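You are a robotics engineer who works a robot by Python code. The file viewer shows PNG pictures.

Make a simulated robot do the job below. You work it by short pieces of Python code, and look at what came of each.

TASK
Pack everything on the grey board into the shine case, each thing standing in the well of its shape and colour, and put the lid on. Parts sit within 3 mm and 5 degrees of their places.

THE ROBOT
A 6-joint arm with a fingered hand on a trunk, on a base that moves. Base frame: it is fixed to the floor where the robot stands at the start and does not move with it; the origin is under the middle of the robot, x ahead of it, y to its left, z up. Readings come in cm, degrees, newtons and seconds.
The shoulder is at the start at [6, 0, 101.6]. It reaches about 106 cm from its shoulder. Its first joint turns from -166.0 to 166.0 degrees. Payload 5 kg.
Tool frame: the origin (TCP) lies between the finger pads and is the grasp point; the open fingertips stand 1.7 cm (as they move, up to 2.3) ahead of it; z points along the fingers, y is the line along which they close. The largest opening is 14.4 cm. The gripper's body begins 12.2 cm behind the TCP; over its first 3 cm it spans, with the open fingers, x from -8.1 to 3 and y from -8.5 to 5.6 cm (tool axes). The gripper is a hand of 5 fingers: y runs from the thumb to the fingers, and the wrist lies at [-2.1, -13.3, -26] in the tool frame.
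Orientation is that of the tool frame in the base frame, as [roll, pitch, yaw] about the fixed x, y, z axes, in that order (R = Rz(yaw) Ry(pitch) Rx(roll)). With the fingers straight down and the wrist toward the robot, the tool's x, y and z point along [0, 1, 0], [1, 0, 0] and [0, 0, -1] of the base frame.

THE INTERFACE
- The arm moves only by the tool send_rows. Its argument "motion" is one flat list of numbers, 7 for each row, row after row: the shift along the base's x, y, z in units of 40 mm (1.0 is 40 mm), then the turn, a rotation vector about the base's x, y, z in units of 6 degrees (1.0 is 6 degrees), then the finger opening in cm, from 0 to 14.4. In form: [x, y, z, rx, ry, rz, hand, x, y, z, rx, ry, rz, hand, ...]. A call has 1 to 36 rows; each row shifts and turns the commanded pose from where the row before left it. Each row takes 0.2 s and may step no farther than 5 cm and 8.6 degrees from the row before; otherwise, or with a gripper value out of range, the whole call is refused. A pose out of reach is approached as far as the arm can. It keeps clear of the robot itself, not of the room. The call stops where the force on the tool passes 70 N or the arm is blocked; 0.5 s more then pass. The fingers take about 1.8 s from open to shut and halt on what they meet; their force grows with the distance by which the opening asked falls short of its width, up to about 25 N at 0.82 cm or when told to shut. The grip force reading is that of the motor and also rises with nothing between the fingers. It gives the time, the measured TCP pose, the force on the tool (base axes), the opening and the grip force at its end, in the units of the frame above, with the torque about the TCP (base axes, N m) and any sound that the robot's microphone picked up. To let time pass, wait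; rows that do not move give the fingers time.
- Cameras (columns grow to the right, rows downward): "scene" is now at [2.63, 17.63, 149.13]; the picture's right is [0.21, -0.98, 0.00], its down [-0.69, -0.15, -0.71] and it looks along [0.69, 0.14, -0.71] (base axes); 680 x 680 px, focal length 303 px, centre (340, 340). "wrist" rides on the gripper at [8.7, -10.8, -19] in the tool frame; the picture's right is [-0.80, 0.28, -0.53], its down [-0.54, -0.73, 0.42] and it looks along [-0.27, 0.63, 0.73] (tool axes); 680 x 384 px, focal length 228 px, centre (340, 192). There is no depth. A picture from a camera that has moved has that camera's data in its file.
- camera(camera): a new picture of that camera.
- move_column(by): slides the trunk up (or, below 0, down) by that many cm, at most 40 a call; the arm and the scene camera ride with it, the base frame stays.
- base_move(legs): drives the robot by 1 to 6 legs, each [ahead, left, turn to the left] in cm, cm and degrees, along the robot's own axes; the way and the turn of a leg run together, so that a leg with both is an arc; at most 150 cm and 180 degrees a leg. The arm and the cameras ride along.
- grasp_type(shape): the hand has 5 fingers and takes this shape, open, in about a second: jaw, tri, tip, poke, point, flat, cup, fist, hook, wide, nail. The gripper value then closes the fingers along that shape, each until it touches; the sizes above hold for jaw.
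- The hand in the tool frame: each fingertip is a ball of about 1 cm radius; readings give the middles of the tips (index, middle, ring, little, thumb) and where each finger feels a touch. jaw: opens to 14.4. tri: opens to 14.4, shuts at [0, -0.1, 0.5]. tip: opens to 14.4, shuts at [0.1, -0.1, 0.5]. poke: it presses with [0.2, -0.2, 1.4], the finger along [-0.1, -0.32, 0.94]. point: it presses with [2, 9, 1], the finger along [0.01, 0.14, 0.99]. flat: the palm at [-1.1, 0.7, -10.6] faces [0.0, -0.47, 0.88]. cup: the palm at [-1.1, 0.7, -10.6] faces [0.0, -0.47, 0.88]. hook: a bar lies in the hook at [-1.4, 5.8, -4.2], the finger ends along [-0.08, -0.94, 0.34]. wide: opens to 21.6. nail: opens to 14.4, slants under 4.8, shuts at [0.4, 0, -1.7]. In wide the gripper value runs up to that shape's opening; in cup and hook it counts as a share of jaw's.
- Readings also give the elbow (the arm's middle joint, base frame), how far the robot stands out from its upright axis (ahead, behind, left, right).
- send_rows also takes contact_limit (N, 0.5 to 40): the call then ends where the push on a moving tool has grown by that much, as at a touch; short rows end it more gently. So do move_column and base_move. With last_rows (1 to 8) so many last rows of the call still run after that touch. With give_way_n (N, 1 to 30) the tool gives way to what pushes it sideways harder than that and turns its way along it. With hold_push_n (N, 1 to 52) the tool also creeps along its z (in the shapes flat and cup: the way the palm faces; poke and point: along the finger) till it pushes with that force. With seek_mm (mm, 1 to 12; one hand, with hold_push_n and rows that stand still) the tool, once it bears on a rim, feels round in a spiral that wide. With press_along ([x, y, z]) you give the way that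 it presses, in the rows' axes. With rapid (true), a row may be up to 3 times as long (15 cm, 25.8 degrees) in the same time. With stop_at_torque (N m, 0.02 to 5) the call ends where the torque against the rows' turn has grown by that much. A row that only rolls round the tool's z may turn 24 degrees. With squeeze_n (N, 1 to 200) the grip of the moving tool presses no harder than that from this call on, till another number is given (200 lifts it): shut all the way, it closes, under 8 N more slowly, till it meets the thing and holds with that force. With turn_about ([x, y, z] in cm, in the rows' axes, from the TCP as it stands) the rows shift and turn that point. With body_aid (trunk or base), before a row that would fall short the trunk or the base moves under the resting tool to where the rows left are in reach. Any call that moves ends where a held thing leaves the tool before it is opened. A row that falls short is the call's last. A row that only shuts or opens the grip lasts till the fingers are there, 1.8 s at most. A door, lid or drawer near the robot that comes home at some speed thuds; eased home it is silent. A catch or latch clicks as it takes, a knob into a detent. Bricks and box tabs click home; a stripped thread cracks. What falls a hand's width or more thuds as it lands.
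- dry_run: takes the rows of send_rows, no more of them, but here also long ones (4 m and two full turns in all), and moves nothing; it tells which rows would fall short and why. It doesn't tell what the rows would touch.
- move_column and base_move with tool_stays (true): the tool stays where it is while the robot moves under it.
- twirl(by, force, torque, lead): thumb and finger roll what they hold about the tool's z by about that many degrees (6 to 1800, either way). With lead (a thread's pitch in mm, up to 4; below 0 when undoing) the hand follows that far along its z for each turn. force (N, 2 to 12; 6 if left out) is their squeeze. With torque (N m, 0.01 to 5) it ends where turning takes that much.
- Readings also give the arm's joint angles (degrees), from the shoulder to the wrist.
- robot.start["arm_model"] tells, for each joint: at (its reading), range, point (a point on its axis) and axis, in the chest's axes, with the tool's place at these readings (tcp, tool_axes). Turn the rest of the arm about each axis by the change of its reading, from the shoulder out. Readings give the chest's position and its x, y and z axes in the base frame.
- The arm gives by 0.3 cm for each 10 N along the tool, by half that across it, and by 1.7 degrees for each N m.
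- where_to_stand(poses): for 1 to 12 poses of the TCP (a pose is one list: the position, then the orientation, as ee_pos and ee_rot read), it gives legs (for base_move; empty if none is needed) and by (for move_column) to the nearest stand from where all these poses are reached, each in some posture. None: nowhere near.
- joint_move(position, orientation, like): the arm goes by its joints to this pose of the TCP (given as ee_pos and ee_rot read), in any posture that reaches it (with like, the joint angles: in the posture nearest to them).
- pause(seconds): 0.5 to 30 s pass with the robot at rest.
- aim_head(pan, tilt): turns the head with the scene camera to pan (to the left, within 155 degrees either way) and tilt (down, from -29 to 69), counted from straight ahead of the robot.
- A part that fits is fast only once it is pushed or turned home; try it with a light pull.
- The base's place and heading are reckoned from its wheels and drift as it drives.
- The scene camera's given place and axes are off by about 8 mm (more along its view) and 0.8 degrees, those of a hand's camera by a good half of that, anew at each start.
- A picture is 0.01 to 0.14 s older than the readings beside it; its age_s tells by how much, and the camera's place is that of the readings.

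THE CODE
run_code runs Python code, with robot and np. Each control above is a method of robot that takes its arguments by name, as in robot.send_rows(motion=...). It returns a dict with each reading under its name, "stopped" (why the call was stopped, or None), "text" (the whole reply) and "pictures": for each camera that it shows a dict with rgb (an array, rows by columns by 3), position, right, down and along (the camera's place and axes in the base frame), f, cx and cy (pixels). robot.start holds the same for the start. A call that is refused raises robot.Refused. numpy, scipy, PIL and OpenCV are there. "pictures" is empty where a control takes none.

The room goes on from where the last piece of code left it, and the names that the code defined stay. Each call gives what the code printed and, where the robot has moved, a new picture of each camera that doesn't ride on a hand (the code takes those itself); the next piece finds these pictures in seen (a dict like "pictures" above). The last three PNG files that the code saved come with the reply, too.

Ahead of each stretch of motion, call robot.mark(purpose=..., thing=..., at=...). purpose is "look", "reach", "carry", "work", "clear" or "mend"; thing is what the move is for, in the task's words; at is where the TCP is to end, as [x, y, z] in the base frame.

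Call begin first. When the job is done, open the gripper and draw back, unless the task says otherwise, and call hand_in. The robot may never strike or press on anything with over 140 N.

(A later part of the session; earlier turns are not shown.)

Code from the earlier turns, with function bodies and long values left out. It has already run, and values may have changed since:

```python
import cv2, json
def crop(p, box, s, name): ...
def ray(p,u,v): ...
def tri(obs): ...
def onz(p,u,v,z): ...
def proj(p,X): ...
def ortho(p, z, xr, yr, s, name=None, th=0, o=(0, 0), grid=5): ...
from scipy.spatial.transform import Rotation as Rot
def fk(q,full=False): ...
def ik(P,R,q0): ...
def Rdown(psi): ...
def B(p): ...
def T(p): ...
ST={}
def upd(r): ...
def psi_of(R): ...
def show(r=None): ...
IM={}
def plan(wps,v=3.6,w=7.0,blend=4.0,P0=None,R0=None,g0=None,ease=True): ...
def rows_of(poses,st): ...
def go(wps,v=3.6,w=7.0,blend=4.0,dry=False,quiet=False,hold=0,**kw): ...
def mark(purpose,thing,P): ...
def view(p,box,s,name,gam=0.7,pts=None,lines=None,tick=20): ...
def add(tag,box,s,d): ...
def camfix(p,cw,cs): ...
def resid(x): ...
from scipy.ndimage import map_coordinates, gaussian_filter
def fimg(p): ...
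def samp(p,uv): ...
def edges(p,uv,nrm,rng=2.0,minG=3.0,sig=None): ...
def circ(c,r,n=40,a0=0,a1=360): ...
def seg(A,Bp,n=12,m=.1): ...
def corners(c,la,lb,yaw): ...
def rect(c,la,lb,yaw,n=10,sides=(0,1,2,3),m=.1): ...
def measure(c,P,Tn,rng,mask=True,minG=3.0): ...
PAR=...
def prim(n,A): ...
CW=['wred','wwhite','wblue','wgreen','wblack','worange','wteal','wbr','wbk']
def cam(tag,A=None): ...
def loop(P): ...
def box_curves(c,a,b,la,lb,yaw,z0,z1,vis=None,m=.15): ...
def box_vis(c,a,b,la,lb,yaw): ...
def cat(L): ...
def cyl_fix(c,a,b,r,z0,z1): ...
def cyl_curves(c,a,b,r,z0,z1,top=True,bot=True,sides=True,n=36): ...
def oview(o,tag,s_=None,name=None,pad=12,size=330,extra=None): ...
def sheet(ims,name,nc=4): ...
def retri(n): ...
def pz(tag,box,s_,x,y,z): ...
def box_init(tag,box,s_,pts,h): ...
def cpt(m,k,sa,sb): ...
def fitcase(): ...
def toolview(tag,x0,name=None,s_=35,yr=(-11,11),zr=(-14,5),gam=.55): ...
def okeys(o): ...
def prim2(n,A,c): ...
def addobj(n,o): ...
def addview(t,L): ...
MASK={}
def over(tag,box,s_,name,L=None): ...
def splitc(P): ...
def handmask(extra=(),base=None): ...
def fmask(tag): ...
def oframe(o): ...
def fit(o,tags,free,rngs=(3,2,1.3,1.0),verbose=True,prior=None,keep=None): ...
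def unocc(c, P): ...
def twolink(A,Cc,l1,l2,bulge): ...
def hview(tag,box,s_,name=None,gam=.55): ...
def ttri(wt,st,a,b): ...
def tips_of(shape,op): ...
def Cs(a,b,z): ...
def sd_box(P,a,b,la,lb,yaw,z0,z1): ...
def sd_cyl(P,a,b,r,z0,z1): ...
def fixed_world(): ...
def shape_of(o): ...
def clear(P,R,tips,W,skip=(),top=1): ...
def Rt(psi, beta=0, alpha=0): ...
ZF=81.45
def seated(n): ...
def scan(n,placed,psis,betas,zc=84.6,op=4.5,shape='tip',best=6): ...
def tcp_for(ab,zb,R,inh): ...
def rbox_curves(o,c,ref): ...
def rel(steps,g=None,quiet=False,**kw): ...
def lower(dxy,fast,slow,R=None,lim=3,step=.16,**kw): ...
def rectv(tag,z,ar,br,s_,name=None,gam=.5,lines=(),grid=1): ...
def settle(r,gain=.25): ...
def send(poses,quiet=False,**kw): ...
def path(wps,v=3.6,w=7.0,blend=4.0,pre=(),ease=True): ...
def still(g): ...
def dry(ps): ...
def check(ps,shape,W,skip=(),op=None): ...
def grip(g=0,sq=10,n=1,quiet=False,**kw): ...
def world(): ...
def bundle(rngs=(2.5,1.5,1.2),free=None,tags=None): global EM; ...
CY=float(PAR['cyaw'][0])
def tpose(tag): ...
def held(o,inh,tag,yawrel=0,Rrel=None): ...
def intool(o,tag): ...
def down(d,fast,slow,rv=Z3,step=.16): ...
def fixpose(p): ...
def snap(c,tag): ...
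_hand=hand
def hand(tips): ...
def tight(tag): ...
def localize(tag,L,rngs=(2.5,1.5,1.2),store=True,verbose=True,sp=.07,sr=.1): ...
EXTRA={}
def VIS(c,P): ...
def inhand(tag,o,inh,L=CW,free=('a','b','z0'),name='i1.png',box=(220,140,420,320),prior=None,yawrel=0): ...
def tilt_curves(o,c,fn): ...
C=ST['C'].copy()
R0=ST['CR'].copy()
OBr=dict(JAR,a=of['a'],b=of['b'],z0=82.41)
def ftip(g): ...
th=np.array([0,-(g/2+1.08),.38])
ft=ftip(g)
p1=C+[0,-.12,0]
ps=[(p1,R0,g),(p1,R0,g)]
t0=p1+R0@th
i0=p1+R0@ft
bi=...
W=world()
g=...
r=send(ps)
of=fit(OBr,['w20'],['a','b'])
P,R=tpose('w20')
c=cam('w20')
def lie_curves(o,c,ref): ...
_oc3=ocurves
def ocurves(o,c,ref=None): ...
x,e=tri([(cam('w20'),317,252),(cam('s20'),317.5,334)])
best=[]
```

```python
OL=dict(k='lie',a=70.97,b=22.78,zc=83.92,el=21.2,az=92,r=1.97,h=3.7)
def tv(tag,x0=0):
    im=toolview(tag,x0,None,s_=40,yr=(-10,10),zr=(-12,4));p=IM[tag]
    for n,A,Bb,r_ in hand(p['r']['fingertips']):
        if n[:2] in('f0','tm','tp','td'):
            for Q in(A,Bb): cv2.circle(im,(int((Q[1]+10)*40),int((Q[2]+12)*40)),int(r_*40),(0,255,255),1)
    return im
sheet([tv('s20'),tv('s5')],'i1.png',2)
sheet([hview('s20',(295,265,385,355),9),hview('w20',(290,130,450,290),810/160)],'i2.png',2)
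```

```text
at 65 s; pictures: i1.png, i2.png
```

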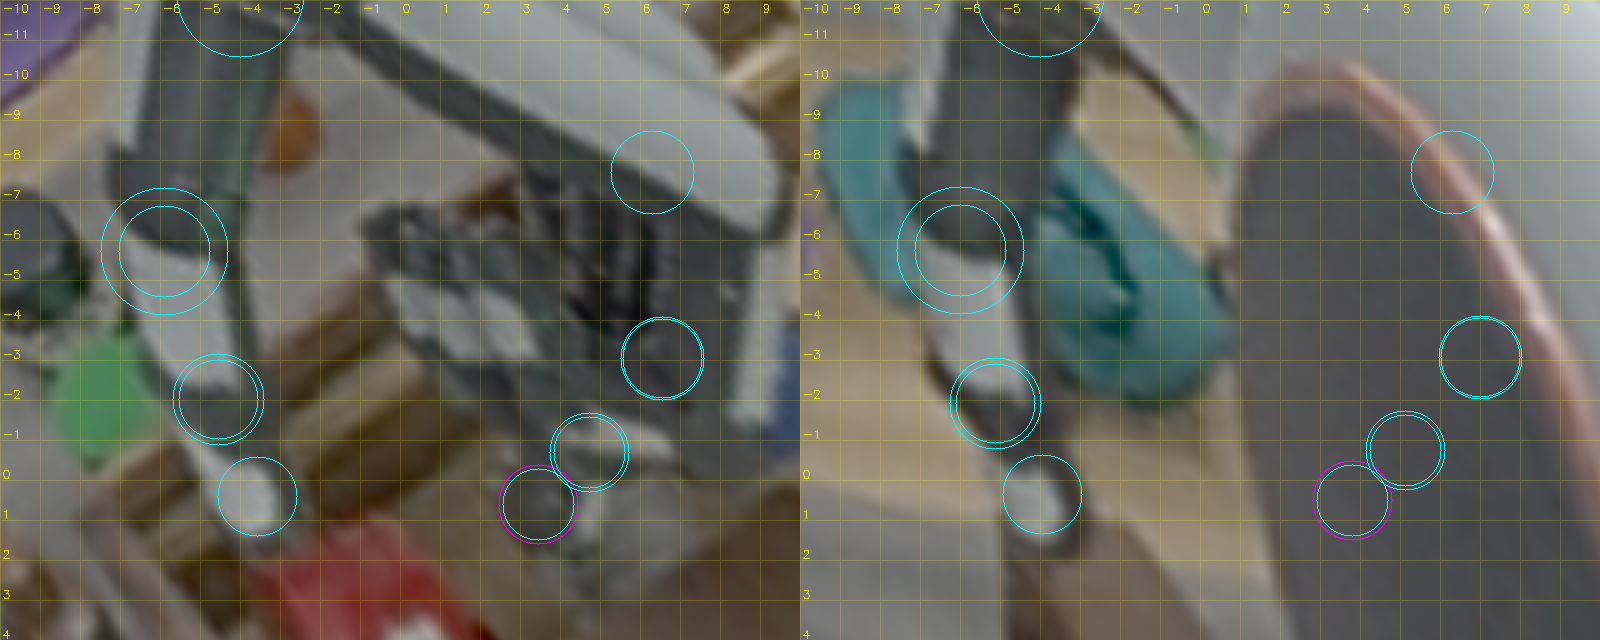

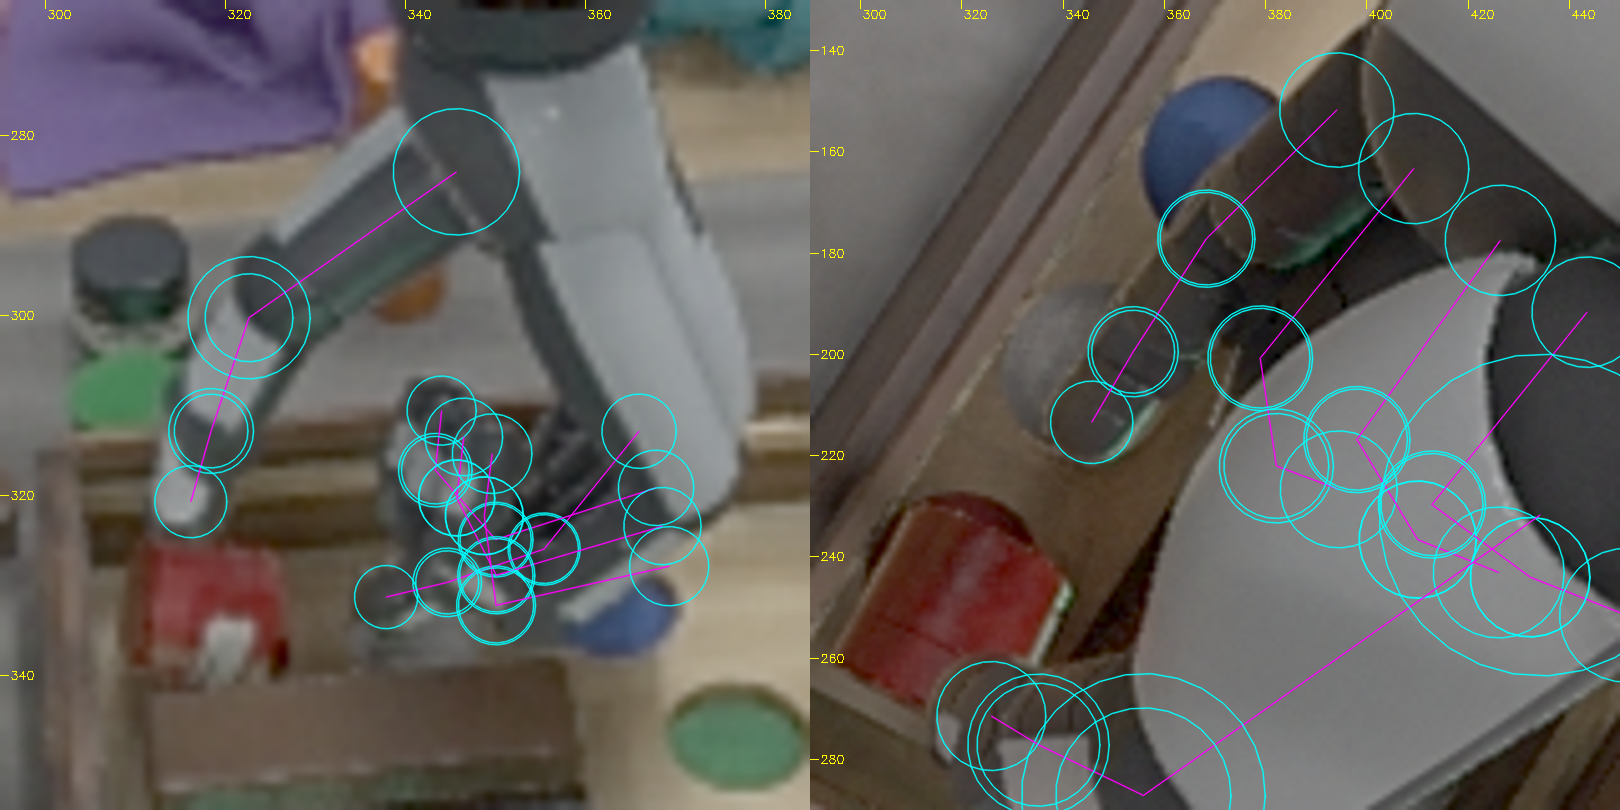

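```python
def hand(tips):
    out=[]
    for n,A,Bb,r_ in _hand(tips):
        if n=='tp': Bb=Bb+[0,-.1,0]
        if n=='td': A=A+[0,-.2,0]
        out.append((n,A,Bb,{'f0d':.92,'f1d':.92,'td':.97,'tm':1.45}.get(n,r_)))
    return out
def caps_pts(tips,n=8):
    caps=hand(tips);t=np.linspace(0,1,n)[:,None]
    return np.array([A+t*(Bb-A) for _,A,Bb,_ in caps]),np.array([c[3] for c in caps])[:,None],[c[0] for c in caps]
from scipy.interpolate import RegularGridInterpolator
def sdf_grid(W,lo=(50,-12,79),hi=(90,36,100),h=.2):
    ax=[np.arange(l,u+h,h) for l,u in zip(lo,hi)];G=np.stack(np.meshgrid(*ax,indexing='ij'),-1).reshape(-1,3)
    D=np.full(len(G),9.)
    for n,s_ in W.items(): D=np.minimum(D,(sd_box if s_[0]=='box' else sd_cyl)(G,*s_[1:]))
    D=D.reshape([len(a) for a in ax]);lo=np.array(lo)
    return lambda P: map_coordinates(D,np.moveaxis((P-lo)/h,-1,0),order=1,cval=9)
TJ=[[0.05,3.0,.5],[-1.2,-.45,-7.0],[-3.53,-1.0,-8.2],[-5.2,-1.1,-9.],[0,-3.2,.42]]   # jar let go: 0.25 a side
HPts,HRad,HN=caps_pts(TJ)
def evalpose(sd,n,psi,be,al,theta,zc):
    """al: hand's lean toward the fingers; theta: the jar's own lean that way"""
    R=Rdown(psi)@Rot.from_euler('x',al,degrees=True).as_matrix()@Rot.from_euler('y',-be,degrees=True).as_matrix()
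    y=Rdown(psi)[:,1];c=np.array([*PAR[n][:2],82.1])+(zc-82.1)*(np.array([0,0,1])+y*np.tan(np.radians(theta)))
    P=c-R@[0,-.1,.46];d=sd(HPts@R.T+P)-HRad;i=np.unravel_index(d.argmin(),d.shape);return float(d[i]),HN[i[0]],P,R
def wcase(placed):
    W=fixed_world();W.update({m:seated(m) for m in placed});return W
sd=sdf_grid(wcase(['wbr','wbk']))
for theta,skew in((0,0),(0,8),(6,8),(8,12),(14,8),(0,-8),(-6,-8)):
    res=[]
    for psi in range(-150,150,3):
        for be in range(-45,46,5):
            d,f,P,R=evalpose(sd,'wred',psi,be,theta+skew,theta,84.8);res.append((round(d,2),psi,be,f))
    res.sort(reverse=True);print(theta,skew,res[:3],[x for x in res if x[2]==0][:1],[x for x in res if x[2]==-20][:1])
```

```text
0 0 [(-0.18, -54, -35, 'f0m'), (-0.25, -54, -30, 'f0m'), (-0.25, -57, -35, 'tp')] [(-0.61, -132, 0, 'tp')] [(-0.42, -54, -20, 'tp')]
0 8 [(-0.19, -60, -30, 'tp'), (-0.22, -129, 0, 'tp'), (-0.23, -126, 5, 'tp')] [(-0.22, -129, 0, 'tp')] [(-0.33, -60, -20, 'tp')]
6 8 [(0.26, -120, 10, 'td'), (0.24, -120, 15, 'tp'), (0.23, -117, 15, 'td')] [(0.12, -120, 0, 'td')] [(0.02, -69, -20, 'td')]
8 12 [(0.37, -114, 5, 'f0d'), (0.36, -108, 25, 'f0d'), (0.36, -108, 20, 'f0d')] [(0.3, -111, 0, 'td')] [(0.33, -72, -20, 'td')]
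14 8 [(0.29, -72, -20, 'f0d'), (0.29, -75, -20, 'f0d'), (0.29, -78, -20, 'f0d')] [(0.27, -81, 0, 'f0d')] [(0.29, -72, -20, 'f0d')]
0 -8 [(0.09, 132, 40, 'tp'), (0.08, 132, 45, 'f0d'), (-0.03, 135, 45, 'tp')] [(-0.72, 129, 0, 'f0m')] [(-0.44, -48, -20, 'tp')]
-6 -8 [(0.22, 129, 45, 'tp'), (0.15, 126, 45, 'f0m'), (0.12, 126, 40, 'f0m')] [(-0.31, 48, 0, 'f0m')] [(-0.23, 54, -20, 'f0m')]
at 65 s; pictures: none, as the robot has not moved
```

```python
def best(n,placed,combos,zc=84.8,bes=range(-25,26,5)):
    sd=sdf_grid(wcase(placed))
    for theta,skew in combos:
        res=[]
        for psi in range(-141,130,3):
            for be in bes:
                d,f,P,R=evalpose(sd,n,psi,be,theta+skew,theta,zc);res.append((round(d,2),psi,be,f))
        res.sort(reverse=True);print(n,theta,skew,res[:3],[x for x in res if x[2]==0][:3],[x for x in res if x[2]==-20][:1])
best('wred',['wbr','wbk'],((0,15),(0,20),(4,15),(6,12),(6,15),(10,10)))
best('wwhite',['wbr','wbk','wred'],((0,0),(0,8),(5,0),(5,5),(0,-8),(-5,0),(-5,-5)))
best('wblack',['wbr','wbk','wred','wwhite','wblue','wgreen'],((0,0),(0,8),(5,0),(5,5)))
# the fallen jar by its ends
W=wcase(['wbr','wbk']);u=np.array([np.cos(np.radians(21.2))*np.cos(np.radians(91)),np.cos(np.radians(21.2))*np.sin(np.radians(91)),np.sin(np.radians(21.2))]);nrm=np.cross([1,0,0],u);nrm/=np.linalg.norm(nrm);M=np.array([OL['a'],OL['b'],OL['zc']]);print(nrm)
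for al in(21,26,31):
    for up in(.8,1.0,1.2):
        R=Rt(-89,0,al);P=M+up*nrm-R@[0,-.1,.46]
        print(al,up,P.round(2),clear(P,R,tips_of('tip',4.0),W,top=2),'contacts over the axis',[round(float((P+R@np.array(t)-M)@nrm),2) for t in([0,2.6,.5],[0,-2.8,.42])])
```

```text
wred 0 15 [(0.17, -123, 10, 'td'), (0.13, -120, 15, 'td'), (0.1, -123, 5, 'td')] [(-0.03, -123, 0, 'f0m'), (-0.08, -120, 0, 'td'), (-0.17, -117, 0, 'td')] [(-0.1, -66, -20, 'td')]
wred 0 20 [(0.33, -120, 15, 'td'), (0.31, -120, 20, 'tp'), (0.26, -117, 20, 'td')] [(0.09, -117, 0, 'td'), (0.02, -114, 0, 'td'), (-0.05, -111, 0, 'td')] [(0.05, -69, -20, 'td')]
wred 4 15 [(0.41, -117, 20, 'f0d'), (0.37, -117, 15, 'td'), (0.34, -120, 15, 'f0p')] [(0.14, -114, 0, 'td'), (0.12, -117, 0, 'f0m'), (0.08, -111, 0, 'td')] [(0.12, -69, -20, 'f0p')]
wred 6 12 [(0.41, -117, 15, 'td'), (0.4, -117, 20, 'tp'), (0.36, -114, 20, 'td')] [(0.17, -114, 0, 'td'), (0.15, -117, 0, 'f0m'), (0.11, -111, 0, 'td')] [(0.14, -72, -20, 'td')]
wred 6 15 [(0.32, -114, 5, 'f0d'), (0.31, -108, 25, 'f0d'), (0.31, -108, 20, 'f0d')] [(0.26, -111, 0, 'td'), (0.21, -108, 0, 'td'), (0.19, -114, 0, 'f0p')] [(0.29, -72, -20, 'td')]
wred 10 10 [(0.39, -72, -20, 'f0d'), (0.37, -75, -20, 'td'), (0.37, -108, 5, 'f0d')] [(0.37, -111, 0, 'f0d'), (0.34, -108, 0, 'td'), (0.3, -105, 0, 'td')] [(0.39, -72, -20, 'f0d')]
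wwhite 0 0 [(0.41, 120, 10, 'td'), (0.37, 120, 15, 'f0m'), (0.36, 117, 20, 'f0d')] [(0.25, -117, 0, 'td'), (0.21, 120, 0, 'td'), (0.18, 117, 0, 'f0d')] [(0.25, -123, -20, 'td')]
wwhite 0 8 [(0.42, -117, 0, 'td'), (0.42, -120, -10, 'td'), (0.4, -117, -5, 'td')] [(0.42, -117, 0, 'td'), (0.33, -114, 0, 'td'), (0.31, -120, 0, 'td')] [(0.34, -117, -20, 'td')]
wwhite 5 0 [(0.48, -117, 0, 'td'), (0.48, -117, -5, 'td'), (0.46, -117, -10, 'td')] [(0.48, -117, 0, 'td'), (0.41, -114, 0, 'td'), (0.34, -120, 0, 'td')] [(0.36, -117, -20, 'td')]
wwhite 5 5 [(0.6, -117, 0, 'td'), (0.59, -117, -5, 'td'), (0.57, -117, -10, 'f0m')] [(0.6, -117, 0, 'td'), (0.52, -114, 0, 'td'), (0.46, -120, 0, 'td')] [(0.44, -114, -20, 'td')]
wwhite 0 -8 [(0.59, 120, 25, 'td'), (0.49, 120, 20, 'tp'), (0.47, 117, 25, 'f0d')] [(0.28, 63, 0, 'f0d'), (0.26, 114, 0, 'f0d'), (0.21, 60, 0, 'f0m')] [(0.34, -63, -20, 'td')]
wwhite -5 0 [(0.56, 117, 25, 'f0d'), (0.54, 117, 20, 'f0d'), (0.52, 117, 15, 'f0d')] [(0.29, 114, 0, 'f0d'), (0.27, 63, 0, 'f0d'), (0.17, 60, 0, 'f0m')] [(0.25, -60, -20, 'f0m')]
wwhite -5 -5 [(0.63, 117, 25, 'f0d'), (0.54, 117, 20, 'tp'), (0.52, 114, 25, 'f0d')] [(0.46, 63, 0, 'f0d'), (0.42, 60, 0, 'f0m'), (0.37, 66, 0, 'f0d')] [(0.34, 69, -20, 'f0d')]
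wblack 0 0 [(0.78, -111, 25, 'td'), (0.72, -111, 20, 'f0m'), (0.7, -108, 25, 'td')] [(0.59, -72, 0, 'td'), (0.58, -105, 0, 'td'), (0.55, -69, 0, 'td')] [(0.36, 63, -20, 'tp')]
wblack 0 8 [(0.94, -108, 25, 'td'), (0.92, -108, 20, 'f0m'), (0.88, -105, 25, 'td')] [(0.73, -72, 0, 'f2p'), (0.68, -69, 0, 'td'), (0.67, -75, 0, 'f2p')] [(0.21, 60, -20, 'f0m')]
wblack 5 0 [(1.01, -105, 25, 'td'), (1.01, -105, 20, 'td'), (0.99, -105, 15, 'f1p')] [(0.88, -72, 0, 'td'), (0.85, -75, 0, 'f2p'), (0.82, -84, 0, 'f2p')] [(0.27, 57, -20, 'td')]
wblack 5 5 [(0.89, -72, 5, 'f0d'), (0.89, -75, 5, 'f0d'), (0.89, -78, 5, 'f2p')] [(0.79, -69, 0, 'f2p'), (0.66, -72, 0, 'f2p'), (0.65, -66, 0, 'td')] [(0.05, 51, -20, 'td')]
[ 0.         -0.36167245  0.93230523]
21 0.8 [70.97 22.23 85.06] [(-0.36, 'lip_left', 'td'), (-0.25, 'wall_left', 'td')] contacts over the axis [0.77, 0.83]
21 1.0 [70.97 22.16 85.25] [(-0.25, 'lip_left', 'td'), (-0.13, 'wall_left', 'td')] contacts over the axis [0.97, 1.03]
21 1.2 [70.97 22.09 85.43] [(-0.18, 'lip_left', 'td'), (-0.06, 'wall_left', 'td')] contacts over the axis [1.17, 1.23]
26 0.8 [70.98 22.2  85.04] [(-0.15, 'insert', 'f0d'), (-0.1, 'lip_left', 'td')] contacts over the axis [0.53, 1.07]
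26 1.0 [70.98 22.13 85.22] [(-0.01, 'lip_left', 'td'), (0.03, 'wall_left', 'td')] contacts over the axis [0.73, 1.27]
26 1.2 [70.98 22.05 85.41] [(0.07, 'lip_left', 'td'), (0.11, 'wall_left', 'td')] contacts over the axis [0.93, 1.47]
31 0.8 [70.98 22.17 85.01] [(-0.38, 'insert', 'f0d'), (0.1, 'lip_left', 'td')] contacts over the axis [0.3, 1.3]
31 1.0 [70.98 22.1  85.2 ] [(-0.19, 'insert', 'f0d'), (0.17, 'lip_left', 'td')] contacts over the axis [0.5, 1.5]
31 1.2 [70.98 22.02 85.38] [(-0.01, 'insert', 'f0d'), (0.24, 'lip_left', 'td')] contacts over the axis [0.7, 1.7]
at 65 s; pictures: none, as the robot has not moved
```

```python
def sd_lie(P,M,u,r,h):
    d=P-M;t=d@u;q=np.stack([np.linalg.norm(d-t[...,None]*u,axis=-1)-r,np.abs(t)-h/2],-1)
    return np.linalg.norm(np.maximum(q,0),axis=-1)+np.minimum(q.max(-1),0)
def clr_lie(P,R,tips,M,u):
    pts,rad,nm=caps_pts(tips);d=sd_lie(pts@R.T+P,M,u,1.98,3.74)-rad;return {k:round(float(d[nm.index(k)].min()),2) for k in('f0d','td')}
R=Rt(-89,0,28);g=4.0;Pg=M+1.2*nrm-R@[0,-.04,.48]-u*.04
mark('mend','red jar',Pg)
C=ST['C'].copy()
ps=path([(C+[0,.5,1.3],Rt(-89,0,34),4.0),(Pg+1.9*nrm+[0,.15,0],R,4.0),(Pg,R,4.0)],v=.75,w=3,blend=.6)
ps=[(p,R_,4.0) for p,R_,_ in ps]
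for p,R_,g in ps: print(p.round(2),clear(p,R_,tips_of('tip',g),W),clr_lie(p,R_,tips_of('tip',g),M,u))
```

```text
[70.98 19.85 86.76] (1.15, 'insert', 'f0d') {'f0d': 1.66, 'td': 1.23}
[70.98 20.11 87.36] (1.58, 'ledge_back', 'f0p') {'f0d': 1.4, 'td': 1.59}
[70.98 20.52 87.56] (1.68, 'ledge_back', 'f0p') {'f0d': 1.11, 'td': 1.54}
[70.98 21.09 87.36] (1.42, 'lip_left', 'td') {'f0d': 0.63, 'td': 1.17}
[70.98 21.53 86.98] (0.79, 'lip_left', 'td') {'f0d': 0.24, 'td': 0.79}
[70.98 21.76 86.37] (0.44, 'lip_left', 'td') {'f0d': 0.18, 'td': 0.37}
[70.98 21.96 85.72] (0.24, 'lip_left', 'td') {'f0d': 0.23, 'td': 0.15}
[70.98 22.05 85.43] (0.15, 'lip_left', 'td') {'f0d': 0.25, 'td': 0.13}
at 65 s; pictures: none, as the robot has not moved
```

```python
r=send(ps[:5]+[ps[4]])
snap('wrist','w21');EXTRA['wj']=('cyl',70.97,22.78,2.6,82.5,86);localize('w21',CW+['jblack']);EXTRA.clear();P,R_=tpose('w21');print(P.round(2),clr_lie(P,R_,r['fingertips'],M,u))
MASK['w21']=tight('w21');sheet([oview(OL,'w21',size=700)],'i1.png',1)
```

```text
t 66.8 P [70.93 21.56 87.02] psi -89.1 z [-0.007  0.466 -0.885] F [ 0.1  1.4 -0.2] Tq [ 0.02 -0.01  0.  ] open 3.77 gf 0.1 stop None
   q [-15.0, 11.7, 0.0, 100.9, -33.3, 82.8, 83.9] tips [[0.06, 3.07, 0.58], [-1.18, -0.62, -6.64], [-3.47, -1.03, -7.8], [-5.08, -1.21, -8.84], [-0.01, -3.2, 0.42]] {}
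   cmd [70.96 21.54 86.99] -89.0
w21 d [-0.04  0.02 -0.03 -0.03  0.03  0.02] n 121 med 0.25
[70.96 21.52 87.02] {'f0d': 0.32, 'td': 0.88}
at 67 s; pictures: scene, i1.png
```

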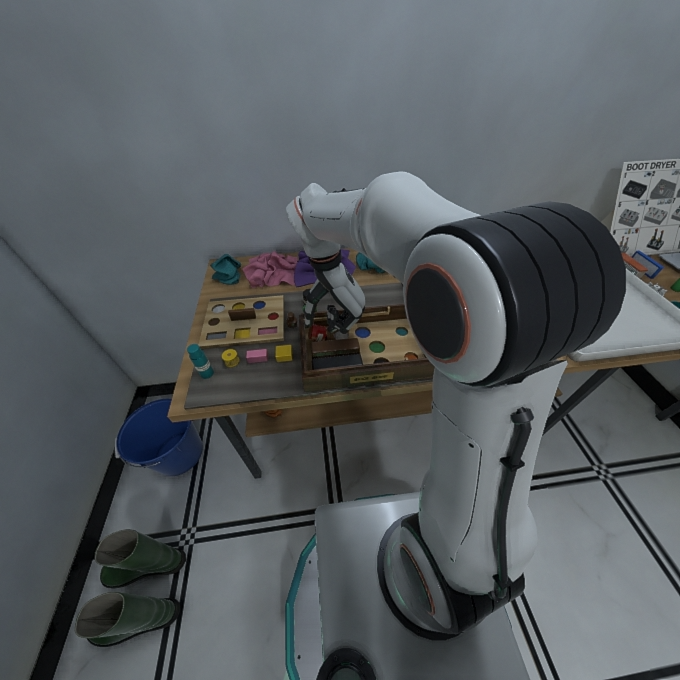

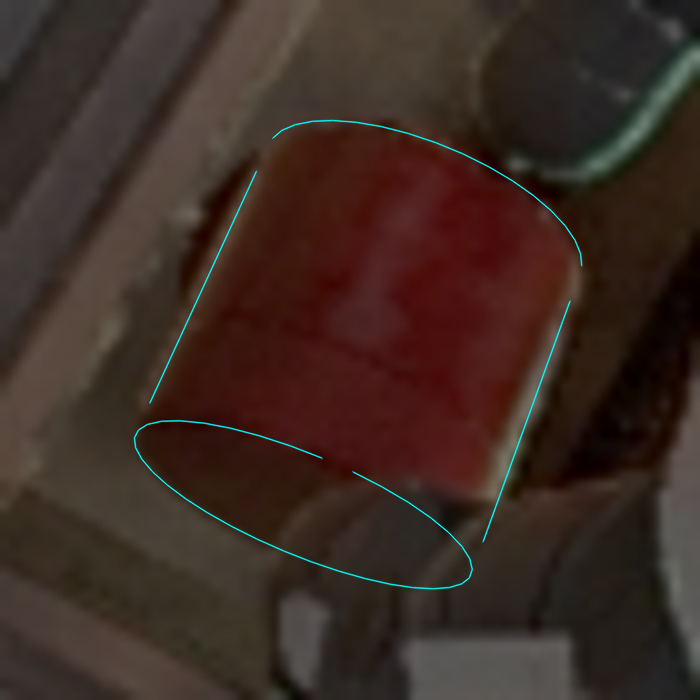

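```python
C=ST['C'].copy();ps=[(C+(Pg-C)*t+np.array([0,.03,0])*np.sin(np.pi*t),R,4.0) for t in(.2,.4,.6,.8,1)]
r=send(ps,contact_limit=3)
snap('wrist','w22');MASK['w22']=tight('w22');sheet([oview(OL,'w22',size=700)],'i1.png',1)
```

```text
t 68.6 P [70.95 22.08 85.45] psi -89.3 z [-0.008  0.468 -0.884] F [ 0.3 -1.4  0.7] Tq [-0.02 -0.03 -0.03] open 3.88 gf 0.1 stop stopped in row 5: the force on the tool changed by as much as was asked; the commanded pose now lies on the row's line, as far along as the tool got
   q [-15.4, 12.6, 0.0, 101.7, -32.5, 80.7, 85.4] tips [[0.06, 3.07, 0.58], [-1.18, -0.62, -6.64], [-3.47, -1.03, -7.8], [-5.08, -1.21, -8.84], [-0.03, -2.94, 0.39]] {'touch': [[0.36, 3.21, 1.78], None, None, None, [0.49, -3.99, 0.8]]}
   cmd [70.98 22.05 85.44] -89.0
at 69 s; pictures: scene, i1.png
```

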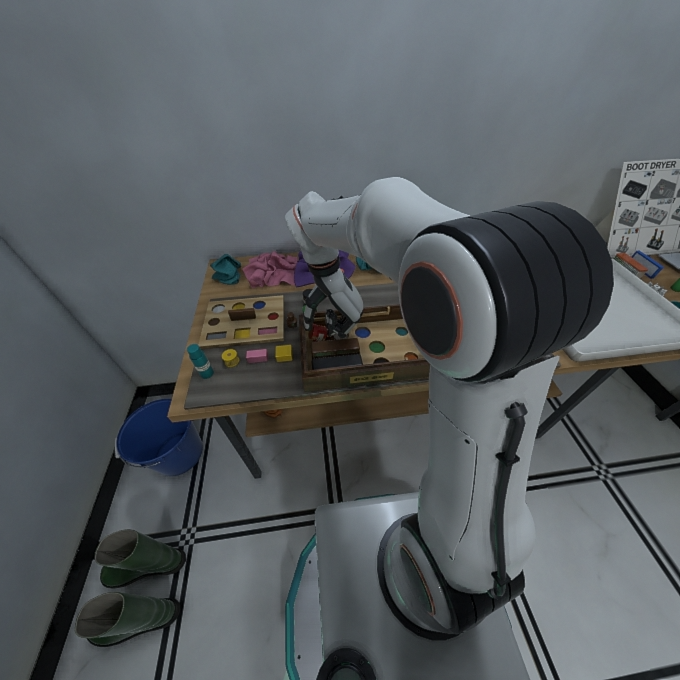

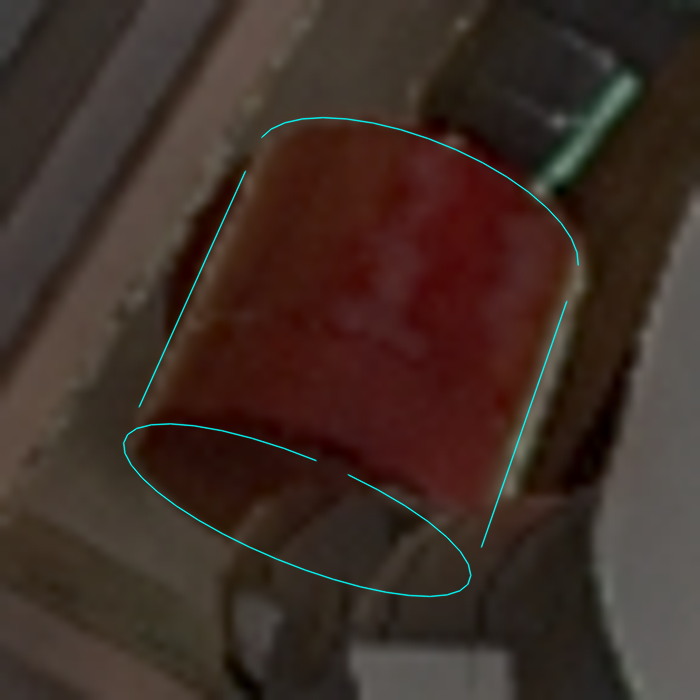

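```python
def hand(tips):
    out=[]
    for n,A,Bb,r_ in _hand(tips):
        if n=='tp': Bb=Bb+[0,-.15,0]
        if n=='td': A=A+[0,-.25,0];Bb=Bb+[0,-.17,.2]
        if n in('f0d','f1d') and Bb[2]>-3: Bb=Bb+[0,.08,.28]
        out.append((n,A,Bb,{'f0d':.97,'f1d':.97,'td':1.03,'tm':1.45}.get(n,r_)))
    return out
HPts,HRad,HN=caps_pts(TJ)
r=send([(ST['C']+[0,-.04,.08],ST['CR'],0)]+[(ST['C']+[0,-.04,.08],ST['CR'],0)],squeeze_n=8)
snap('wrist','w23');MASK['w23']=tight('w23');sheet([oview(OL,'w23',size=700)],'i1.png',1)
```

```text
t 69.5 P [70.93 22.   85.65] psi -89.1 z [-0.01   0.468 -0.884] F [0.  0.8 0.1] Tq [-0.03  0.04 -0.03] open 3.47 gf 7.6 stop None
   q [-15.5, 12.5, 0.0, 101.8, -32.5, 80.8, 85.4] tips [[-0.08, 2.58, 0.64], [-1.17, -0.61, -7.19], [-3.54, -0.96, -8.36], [-5.1, -1.14, -9.25], [0.08, -2.88, 0.42]] {'touch': [[0.01, 1.89, 0.52], None, None, None, [0.01, -1.91, 0.24]]}
   cmd [70.96 22.   85.55] -89.0
at 70 s; pictures: scene, i1.png
```

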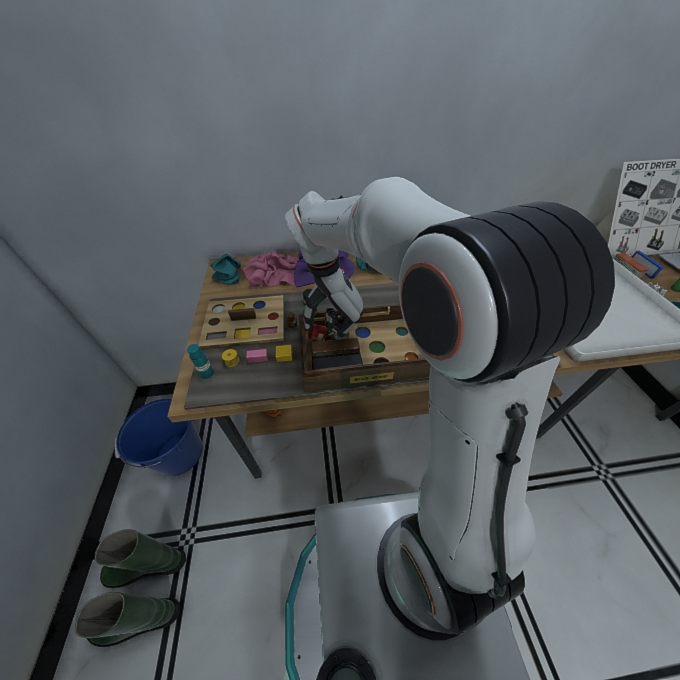

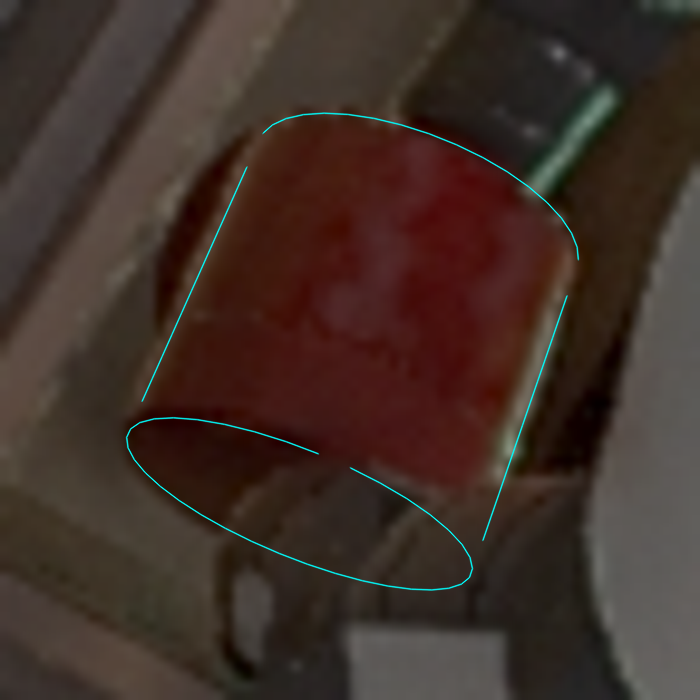

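```python
TJ=[[0.05,2.9,.5],[-1.2,-.45,-7.0],[-3.53,-1.0,-8.2],[-5.2,-1.1,-9.],[0,-3.15,.42]];HPts,HRad,HN=caps_pts(TJ)
best('wred',['wbr','wbk'],((6,15),(10,10),(10,15),(13,10),(13,13),(16,10),(16,5),(20,5)),zc=84.9,bes=range(-30,31,5))
best('wwhite',['wbr','wbk','wred'],((0,8),(5,5),(8,5),(8,8),(-5,-5),(-8,-8)),zc=84.9)
best('wblack',['wbr','wbk','wred','wwhite','wblue','wgreen'],((0,0),(5,0),(5,5)),zc=84.9)
```

```text
wred 6 15 [(0.16, -69, -25, 'td'), (0.13, -108, 30, 'td'), (0.13, -108, 25, 'f0d')] [(0.12, -111, 0, 'f0d'), (0.12, -114, 0, 'f0d'), (0.08, -108, 0, 'td')] [(0.12, -72, -20, 'td')]
wred 10 10 [(0.21, -69, -25, 'f0d'), (0.21, -72, -25, 'f0d'), (0.21, -75, -25, 'f0d')] [(0.17, -105, 0, 'f0d'), (0.17, -108, 0, 'f0d'), (0.17, -111, 0, 'f0d')] [(0.2, -72, -20, 'f0d')]
wred 10 15 [(-0.03, -69, -25, 'f3p'), (-0.03, -72, -25, 'f3p'), (-0.03, -75, -25, 'f3p')] [(-0.07, -81, 0, 'f0d'), (-0.07, -84, 0, 'f0d'), (-0.07, -87, 0, 'f0d')] [(-0.04, -69, -20, 'f0d')]
wred 13 10 [(0.07, -69, -25, 'f0d'), (0.07, -72, -25, 'f0d'), (0.07, -75, -25, 'f0d')] [(0.02, -81, 0, 'f0d'), (0.02, -84, 0, 'f0d'), (0.02, -87, 0, 'f0d')] [(0.06, -72, -20, 'f0d')]
wred 13 13 [(-0.08, -99, -25, 'f3p'), (-0.08, -102, -25, 'f0p'), (-0.09, -69, -20, 'f0d')] [(-0.12, -81, 0, 'f0d'), (-0.12, -84, 0, 'f0d'), (-0.12, -87, 0, 'f0d')] [(-0.09, -69, -20, 'f0d')]
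wred 16 10 [(-0.08, -99, -25, 'f3p'), (-0.09, -69, -20, 'f0p'), (-0.09, -69, -25, 'f3p')] [(-0.12, -81, 0, 'f0d'), (-0.12, -84, 0, 'f0d'), (-0.12, -87, 0, 'f0d')] [(-0.09, -69, -20, 'f0p')]
wred 16 5 [(0.17, -69, -25, 'f0d'), (0.17, -72, -25, 'f0d'), (0.17, -75, -25, 'f0d')] [(0.12, -81, 0, 'f0d'), (0.12, -84, 0, 'f0d'), (0.12, -87, 0, 'f0d')] [(0.15, -72, -20, 'f0d')]
wred 20 5 [(-0.03, -69, -25, 'f3p'), (-0.03, -72, -25, 'f3p'), (-0.03, -75, -25, 'f3p')] [(-0.07, -81, 0, 'f0d'), (-0.07, -84, 0, 'f0d'), (-0.07, -87, 0, 'f0d')] [(-0.04, -72, -20, 'f0d')]
wwhite 0 8 [(0.29, -117, 0, 'td'), (0.29, -117, -5, 'td'), (0.28, -117, 5, 'td')] [(0.29, -117, 0, 'td'), (0.19, -120, 0, 'td'), (0.18, 120, 0, 'f0m')] [(0.26, -120, -20, 'f0m')]
wwhite 5 5 [(0.45, -117, -5, 'td'), (0.45, -117, -10, 'td'), (0.44, -117, 5, 'td')] [(0.44, -117, 0, 'td'), (0.35, -114, 0, 'td'), (0.35, -120, 0, 'td')] [(0.37, -117, -20, 'f0m')]
wwhite 8 5 [(0.53, -117, -10, 'f0d'), (0.52, -114, -15, 'td'), (0.52, -114, -20, 'td')] [(0.52, -117, 0, 'f0d'), (0.49, -114, 0, 'td'), (0.49, -120, 0, 'td')] [(0.52, -114, -20, 'td')]
wwhite 8 8 [(0.41, -69, -25, 'f0d'), (0.41, -108, -25, 'f0d'), (0.41, -111, -25, 'f0d')] [(0.36, -108, 0, 'f0d'), (0.36, -111, 0, 'f0d'), (0.36, -114, 0, 'f0d')] [(0.4, -108, -20, 'f0d')]
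wwhite -5 -5 [(0.49, 117, 25, 'f0d'), (0.48, 117, 20, 'td'), (0.42, 63, -10, 'f0d')] [(0.41, 60, 0, 'f0d'), (0.4, 63, 0, 'f0d'), (0.29, 66, 0, 'f0d')] [(0.33, 66, -20, 'f0d')]
wwhite -8 -8 [(0.43, 117, 25, 'td'), (0.43, 114, 25, 'td'), (0.43, 114, 20, 'td')] [(0.42, 69, 0, 'td'), (0.42, 66, 0, 'td'), (0.42, 63, 0, 'td')] [(0.43, 69, -20, 'td')]
wblack 0 0 [(0.61, -111, 25, 'td'), (0.6, -111, 20, 'td'), (0.59, -111, 15, 'td')] [(0.45, -69, 0, 'td'), (0.45, -72, 0, 'td'), (0.43, -105, 0, 'td')] [(0.41, 66, -20, 'f0d')]
wblack 5 0 [(0.89, -108, 25, 'td'), (0.86, -108, 20, 'f0d'), (0.84, -105, 25, 'td')] [(0.79, -75, 0, 'td'), (0.78, -72, 0, 'td'), (0.76, -78, 0, 'td')] [(0.24, 60, -20, 'td')]
wblack 5 5 [(0.68, -72, 25, 'f0d'), (0.68, -75, 25, 'f0d'), (0.68, -78, 25, 'f0d')] [(0.67, -69, 0, 'f0d'), (0.67, -72, 0, 'f0d'), (0.66, -75, 0, 'f2p')] [(0.14, 60, -20, 'f0m')]
at 70 s; pictures: none, as the robot has not moved
```

```python
def Rskew(psi,be,al): return Rdown(psi)@Rot.from_euler('x',al,degrees=True).as_matrix()@Rot.from_euler('y',-be,degrees=True).as_matrix()
def evalpose(sd,n,psi,be,skew,theta,top=.55,under=.12):
    y=Rdown(psi)[:,1];th=np.radians(theta);u=np.array([0,0,1])*np.cos(th)+y*np.sin(th)
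    zb=max(82.41-under-2*abs(np.sin(th)),ZF+2*abs(np.sin(th))) if abs(theta)>3 else 82.0
    foot=np.array([*PAR[n][:2],zb])+y*(zb-82.2)*np.tan(th)
    hg=3.78-top-2.85*abs(np.tan(np.radians(skew)));R=Rskew(psi,be,theta+skew)
    P=foot+u*hg-R@[0,-.12,.46];d=sd(HPts@R.T+P)-HRad;i=np.unravel_index(d.argmin(),d.shape);return float(d[i]),HN[i[0]],P,R,foot,u
def best(n,placed,combos,bes=range(-35,36,5),psis=range(-141,130,3)):
    sd=sdf_grid(wcase(placed))
    for theta,skew in combos:
        res=[]
        for psi in psis:
            for be in bes:
                d,f=evalpose(sd,n,psi,be,skew,theta)[:2];res.append((round(d,2),psi,be,f))
        res.sort(reverse=True);print(n,theta,skew,res[:2],'b0',[x for x in res if x[2]==0][:2],'b-',[x for x in res if x[2]<=-20][:2])
best('wred',['wbr','wbk'],[(t,s_) for t in(0,6,9,12,14) for s_ in(0,5,10)])
best('wwhite',['wbr','wbk','wred'],((0,0),(0,6),(5,0),(5,5),(8,0),(8,5),(-5,-5),(-8,0)))
best('wblack',['wbr','wbk','wred','wwhite','wblue','wgreen'],((0,0),(5,0),(8,0)))
```

```text
wred 0 0 [(-0.06, -54, -35, 'f0d'), (-0.15, -54, -30, 'tp')] b0 [(-0.52, -132, 0, 'tp'), (-0.55, -129, 0, 'tp')] b- [(-0.06, -54, -35, 'f0d'), (-0.15, -54, -30, 'tp')]
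wred 0 5 [(-0.14, -57, -35, 'f3p'), (-0.15, -57, -30, 'tp')] b0 [(-0.34, -129, 0, 'tp'), (-0.42, -132, 0, 'td')] b- [(-0.14, -57, -35, 'f3p'), (-0.15, -57, -30, 'tp')]
wred 0 10 [(-0.1, -60, -30, 'tp'), (-0.13, -126, 5, 'tp')] b0 [(-0.22, -129, 0, 'td'), (-0.23, -126, 0, 'td')] b- [(-0.1, -60, -30, 'tp'), (-0.17, -60, -25, 'f0m')]
wred 6 0 [(0.08, -60, -35, 'f0m'), (0.05, -126, 5, 'td')] b0 [(-0.0, -129, 0, 'td'), (-0.05, -126, 0, 'td')] b- [(0.08, -60, -35, 'f0m'), (-0.0, -60, -30, 'f0m')]
wred 6 5 [(0.17, -123, 10, 'td'), (0.13, -120, 15, 'td')] b0 [(0.03, -126, 0, 'f0m'), (0.02, -123, 0, 'td')] b- [(0.11, -63, -30, 'td'), (0.01, -63, -25, 'f0m')]
wred 6 10 [(0.25, -120, 15, 'f0d'), (0.24, -120, 10, 'td')] b0 [(0.06, -120, 0, 'f0m'), (0.02, -117, 0, 'td')] b- [(0.11, -66, -25, 'f0p'), (0.03, -69, -25, 'td')]
wred 9 0 [(0.25, -123, 10, 'td'), (0.2, -120, 15, 'td')] b0 [(0.1, -126, 0, 'f0m'), (0.09, -123, 0, 'td')] b- [(0.13, -63, -30, 'f0m'), (0.07, -66, -30, 'td')]
wred 9 5 [(0.35, -120, 15, 'td'), (0.3, -120, 10, 'td')] b0 [(0.15, -120, 0, 'td'), (0.07, -117, 0, 'td')] b- [(0.16, -66, -25, 'f0m'), (0.1, -69, -25, 'td')]
wred 9 10 [(0.03, -69, -25, 'f0d'), (0.03, -72, -25, 'f0d')] b0 [(-0.02, -102, 0, 'f0d'), (-0.02, -105, 0, 'f0d')] b- [(0.03, -69, -25, 'f0d'), (0.03, -72, -25, 'f0d')]
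wred 12 0 [(0.4, -120, 15, 'tp'), (0.37, -120, 10, 'td')] b0 [(0.22, -120, 0, 'td'), (0.14, -117, 0, 'td')] b- [(0.2, -66, -30, 'f3p'), (0.2, -69, -30, 'f3p')]
wred 12 5 [(0.25, -69, -25, 'f0d'), (0.25, -72, -25, 'f0d')] b0 [(0.2, -114, 0, 'f0d'), (0.19, -111, 0, 'td')] b- [(0.25, -69, -25, 'f0d'), (0.25, -72, -25, 'f0d')]
wred 12 10 [(-0.25, -66, -25, 'f0d'), (-0.25, -69, -25, 'f0d')] b0 [(-0.3, -78, 0, 'f0d'), (-0.3, -81, 0, 'f0d')] b- [(-0.25, -66, -25, 'f0d'), (-0.25, -69, -25, 'f0d')]
wred 14 0 [(0.52, -117, 15, 'td'), (0.48, -117, 20, 'tp')] b0 [(0.35, -117, 0, 'td'), (0.28, -114, 0, 'td')] b- [(0.37, -69, -25, 'td'), (0.29, -72, -25, 'td')]
wred 14 5 [(0.18, -69, -25, 'f0d'), (0.18, -72, -25, 'f0d')] b0 [(0.13, -81, 0, 'f0d'), (0.13, -84, 0, 'f0d')] b- [(0.18, -69, -25, 'f0d'), (0.18, -72, -25, 'f0d')]
wred 14 10 [(-0.31, -66, -25, 'f0d'), (-0.31, -69, -25, 'f0d')] b0 [(-0.35, -78, 0, 'f0d'), (-0.35, -81, 0, 'f0d')] b- [(-0.31, -66, -25, 'f0d'), (-0.31, -69, -25, 'f0d')]
wwhite 0 0 [(0.36, 120, 20, 'td'), (0.35, 120, 25, 'td')] b0 [(0.24, 117, 0, 'f0d'), (0.23, -117, 0, 'td')] b- [(0.3, -60, -35, 'f0d'), (0.26, -60, -30, 'f0d')]
wwhite 0 6 [(0.29, 120, 5, 'f0d'), (0.28, -117, 0, 'td')] b0 [(0.28, -117, 0, 'td'), (0.23, 120, 0, 'f0d')] b- [(0.27, -120, -20, 'td'), (0.26, -120, -25, 'f0m')]
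wwhite 5 0 [(0.48, -117, -5, 'td'), (0.48, -117, -10, 'td')] b0 [(0.47, -117, 0, 'td'), (0.39, -114, 0, 'td')] b- [(0.48, -117, -20, 'td'), (0.47, -117, -25, 'td')]
wwhite 5 5 [(0.51, -117, -5, 'td'), (0.51, -117, -10, 'td')] b0 [(0.5, -117, 0, 'td'), (0.4, -120, 0, 'td')] b- [(0.44, -117, -20, 'f0m'), (0.42, -114, -20, 'td')]
wwhite 8 0 [(0.58, -117, 0, 'td'), (0.58, -117, -5, 'td')] b0 [(0.58, -117, 0, 'td'), (0.51, -114, 0, 'td')] b- [(0.53, -117, -20, 'f0m'), (0.51, -114, -20, 'td')]
wwhite 8 5 [(0.58, -117, -5, 'f0d'), (0.57, -117, 5, 'f0d')] b0 [(0.57, -117, 0, 'f0d'), (0.51, -114, 0, 'td')] b- [(0.55, -114, -20, 'td'), (0.47, -114, -25, 'f0m')]
wwhite -5 -5 [(0.5, 117, 25, 'f0d'), (0.48, 117, 30, 'f0d')] b0 [(0.46, 63, 0, 'f0d'), (0.44, 60, 0, 'f0d')] b- [(0.36, 66, -20, 'f0d'), (0.27, 69, -20, 'f0d')]
wwhite -8 0 [(0.56, 63, -5, 'f0d'), (0.56, 63, -10, 'f0d')] b0 [(0.55, 63, 0, 'f0d'), (0.51, 60, 0, 'f0d')] b- [(0.41, 66, -20, 'f0m'), (0.38, 69, -20, 'f0d')]
wblack 0 0 [(0.68, -111, 20, 'f0d'), (0.67, -111, 25, 'f0d')] b0 [(0.59, -72, 0, 'td'), (0.58, -105, 0, 'td')] b- [(0.52, 69, -25, 'f0d'), (0.52, 69, -30, 'f0d')]
wblack 5 0 [(0.97, -105, 20, 'f0d'), (0.96, -102, 25, 'td')] b0 [(0.95, -75, 0, 'td'), (0.95, -78, 0, 'td')] b- [(0.35, 63, -30, 'td'), (0.32, 63, -25, 'f0d')]
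wblack 8 0 [(1.1, -99, 35, 'td'), (1.09, -78, 30, 'td')] b0 [(1.04, -75, 0, 'td'), (1.04, -78, 0, 'f2p')] b- [(0.3, 60, -30, 'td'), (0.25, 60, -25, 'f0d')]
at 70 s; pictures: none, as the robot has not moved
```

```python
Pt=tpose('w23')[0] if 'd_w23' in PAR else None
C=ST['C'].copy();R=ST['CR'].copy();dg=np.r_[PAR['wgreen'][:2]-PAR['wred'][:2],0];Pn=C+dg
mark('mend','red jar',Pn)
ps=path([(C+[0,-1.0,3.6],None,0),(Pn+[1.0,2.0,4.6],None,0),(Pn+[0,0,3],None,0),(Pn+[0,0,.9],None,0)],v=2.2,blend=1.5)
print(check(ps,'tip',world(),op=3.5),dry(ps));r=send(ps)
snap('wrist','w24');EXTRA['wj']=('cyl',65.6,8.4,2.7,83,87);localize('w24',CW);EXTRA.clear();MASK['w24']=tight('w24')
P,R_=tpose('w24');P3,R3=tpose('w23');o=dict(OL);o.update(a=OL['a']+P[0]-P3[0],b=OL['b']+P[1]-P3[1],zc=OL['zc']+P[2]-P3[2])
ol=fit(o,['w24'],['a','b','zc','el','az'],prior=dict(a=.3,b=.3,zc=.15,el=4,az=4));print(o,P,'well',PAR['wgreen'])
sheet([oview(ol,'w24',size=700,extra=[(proj(cam('w24'),loop(prim('wgreen',PAR)[0])),(255,255,0))])],'i1.png',1)
```

```text
[(0.27, 'lip_left', 'td'), (0.97, 'insert', 'f0d'), (1.84, 'wbr', 'f0d'), (2.49, 'ledge_back', 'f0d')] ['every row is in reach']
t 72.2 P [65.52  7.72 86.57] psi -89.0 z [-0.008  0.469 -0.883] F [-1.  0. -1.] Tq [0.02 0.03 0.  ] open 3.32 gf 7.9 stop None
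   q [1.2, 1.0, 0.0, 114.4, -31.4, 76.3, 70.9] tips [[-0.08, 2.58, 0.64], [-1.25, -0.32, -8.27], [-3.55, -0.75, -9.25], [-5.11, -0.73, -9.99], [0.03, -2.74, 0.42]] {'touch': [[0.0, 1.9, 0.51], None, None, None, [-0.04, -1.97, 0.31]]}
   cmd [65.56  7.67 86.48] -89.0
w24 d [ 0.05 -0.05  0.01 -0.03 -0.01 -0.03] n 157 med 0.11
{'k': 'lie', 'a': 65.59, 'b': 8.41, 'zc': 84.75, 'el': 22.83, 'az': 92.07, 'r': 1.97, 'h': 3.7} n 56 med 0.17 sd [0.03 0.02 0.09 0.82 0.67]
{'k': 'lie', 'a': np.float64(65.49020674624136), 'b': np.float64(8.377077496130187), 'zc': np.float64(84.84055655716655), 'el': 21.2, 'az': 92, 'r': 1.97, 'h': 3.7} [65.5954566   7.59980853 86.59060622] well [65.63439488  7.91821374  2.1       ]
at 72 s; pictures: scene, i1.png
```

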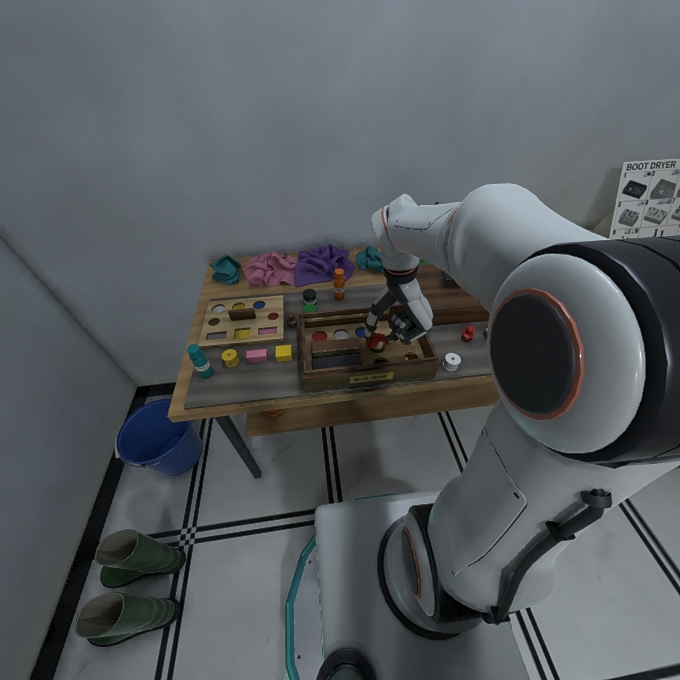

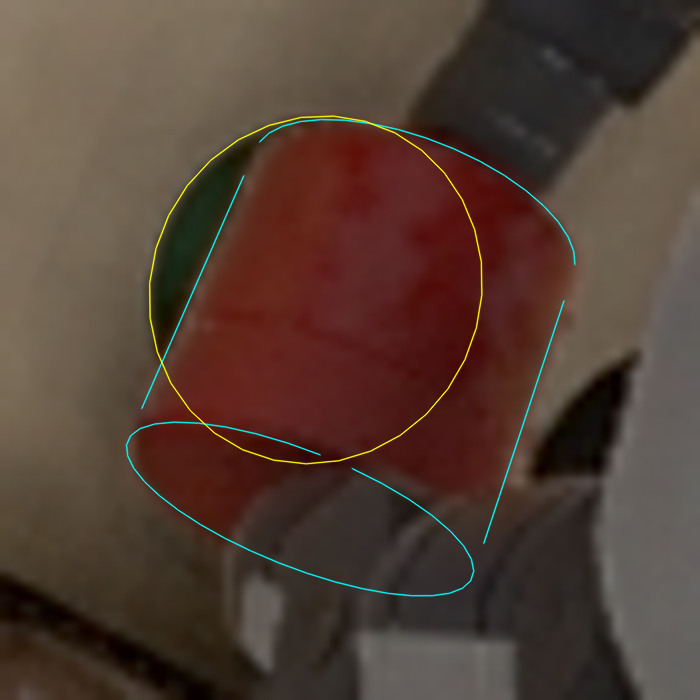

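```python
r=send(down([.03,.2],.3,.8),contact_limit=2.5)
C=ST['C'].copy();R=ST['CR'].copy()
ps=path([(C+[0,0,0]+3.6*np.array([0,-.37,.93]),None,4.8)],v=1.6,pre=still(4.6)*2)
r=send(ps)
snap('wrist','w25');snap('scene','s25');EXTRA['wj']=('cyl',65.6,8.6,2.7,82.4,86.3);localize('w25',CW);EXTRA.clear();MASK['w25']=tight('w25')
o=dict(ol,a=65.63,b=8.6,zc=83.95);ol=fit(o,['w25','s25'],['a','b','zc','el','az'],prior=dict(a=.3,b=.3,zc=.1,el=4,az=8))
sheet([oview(ol,t,size=600) for t in('w25','s25')],'i1.png',2)
```

```text
t 73.7 P [65.61  7.82 85.53] psi -89.1 z [-0.007  0.466 -0.885] F [ 0.1 -0.3  1.8] Tq [-0.02  0.03 -0.02] open 3.32 gf 8.4 stop None
   q [0.9, 1.6, 0.0, 115.2, -31.0, 74.5, 72.2] tips [[-0.08, 2.58, 0.64], [-1.25, -0.32, -8.27], [-3.55, -0.75, -9.25], [-5.11, -0.73, -9.99], [0.03, -2.74, 0.42]] {'touch': [[-0.06, 1.95, 0.58], None, None, None, [0.01, -1.96, 0.25]]}
   cmd [65.6   7.86 85.42] -89.0
t 76.6 P [65.77  6.53 88.79] psi -89.1 z [-0.007  0.466 -0.885] F [ 0.1  0.4 -0.5] Tq [-0.    0.02 -0.01] open 4.76 gf 0.0 stop None
   q [2.6, 0.1, 0.0, 112.1, -32.5, 79.9, 67.6] tips [[-0.03, 3.46, 0.62], [-1.22, -0.55, -6.74], [-3.56, -1.0, -7.93], [-5.03, -1.27, -8.72], [-0.07, -3.47, 0.39]] {}
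   cmd [65.64  6.53 88.77] -89.0
w25 d [ 0.08 -0.01  0.04  0.01 -0.03  0.03] n 158 med 0.11
{'k': 'lie', 'a': 65.64, 'b': 8.61, 'zc': 83.77, 'el': 23.08, 'az': 91.06, 'r': 1.97, 'h': 3.7} n 138 med 0.21 sd [0.01 0.02 0.03 0.72 0.6 ]
at 77 s; pictures: scene, i1.png
```

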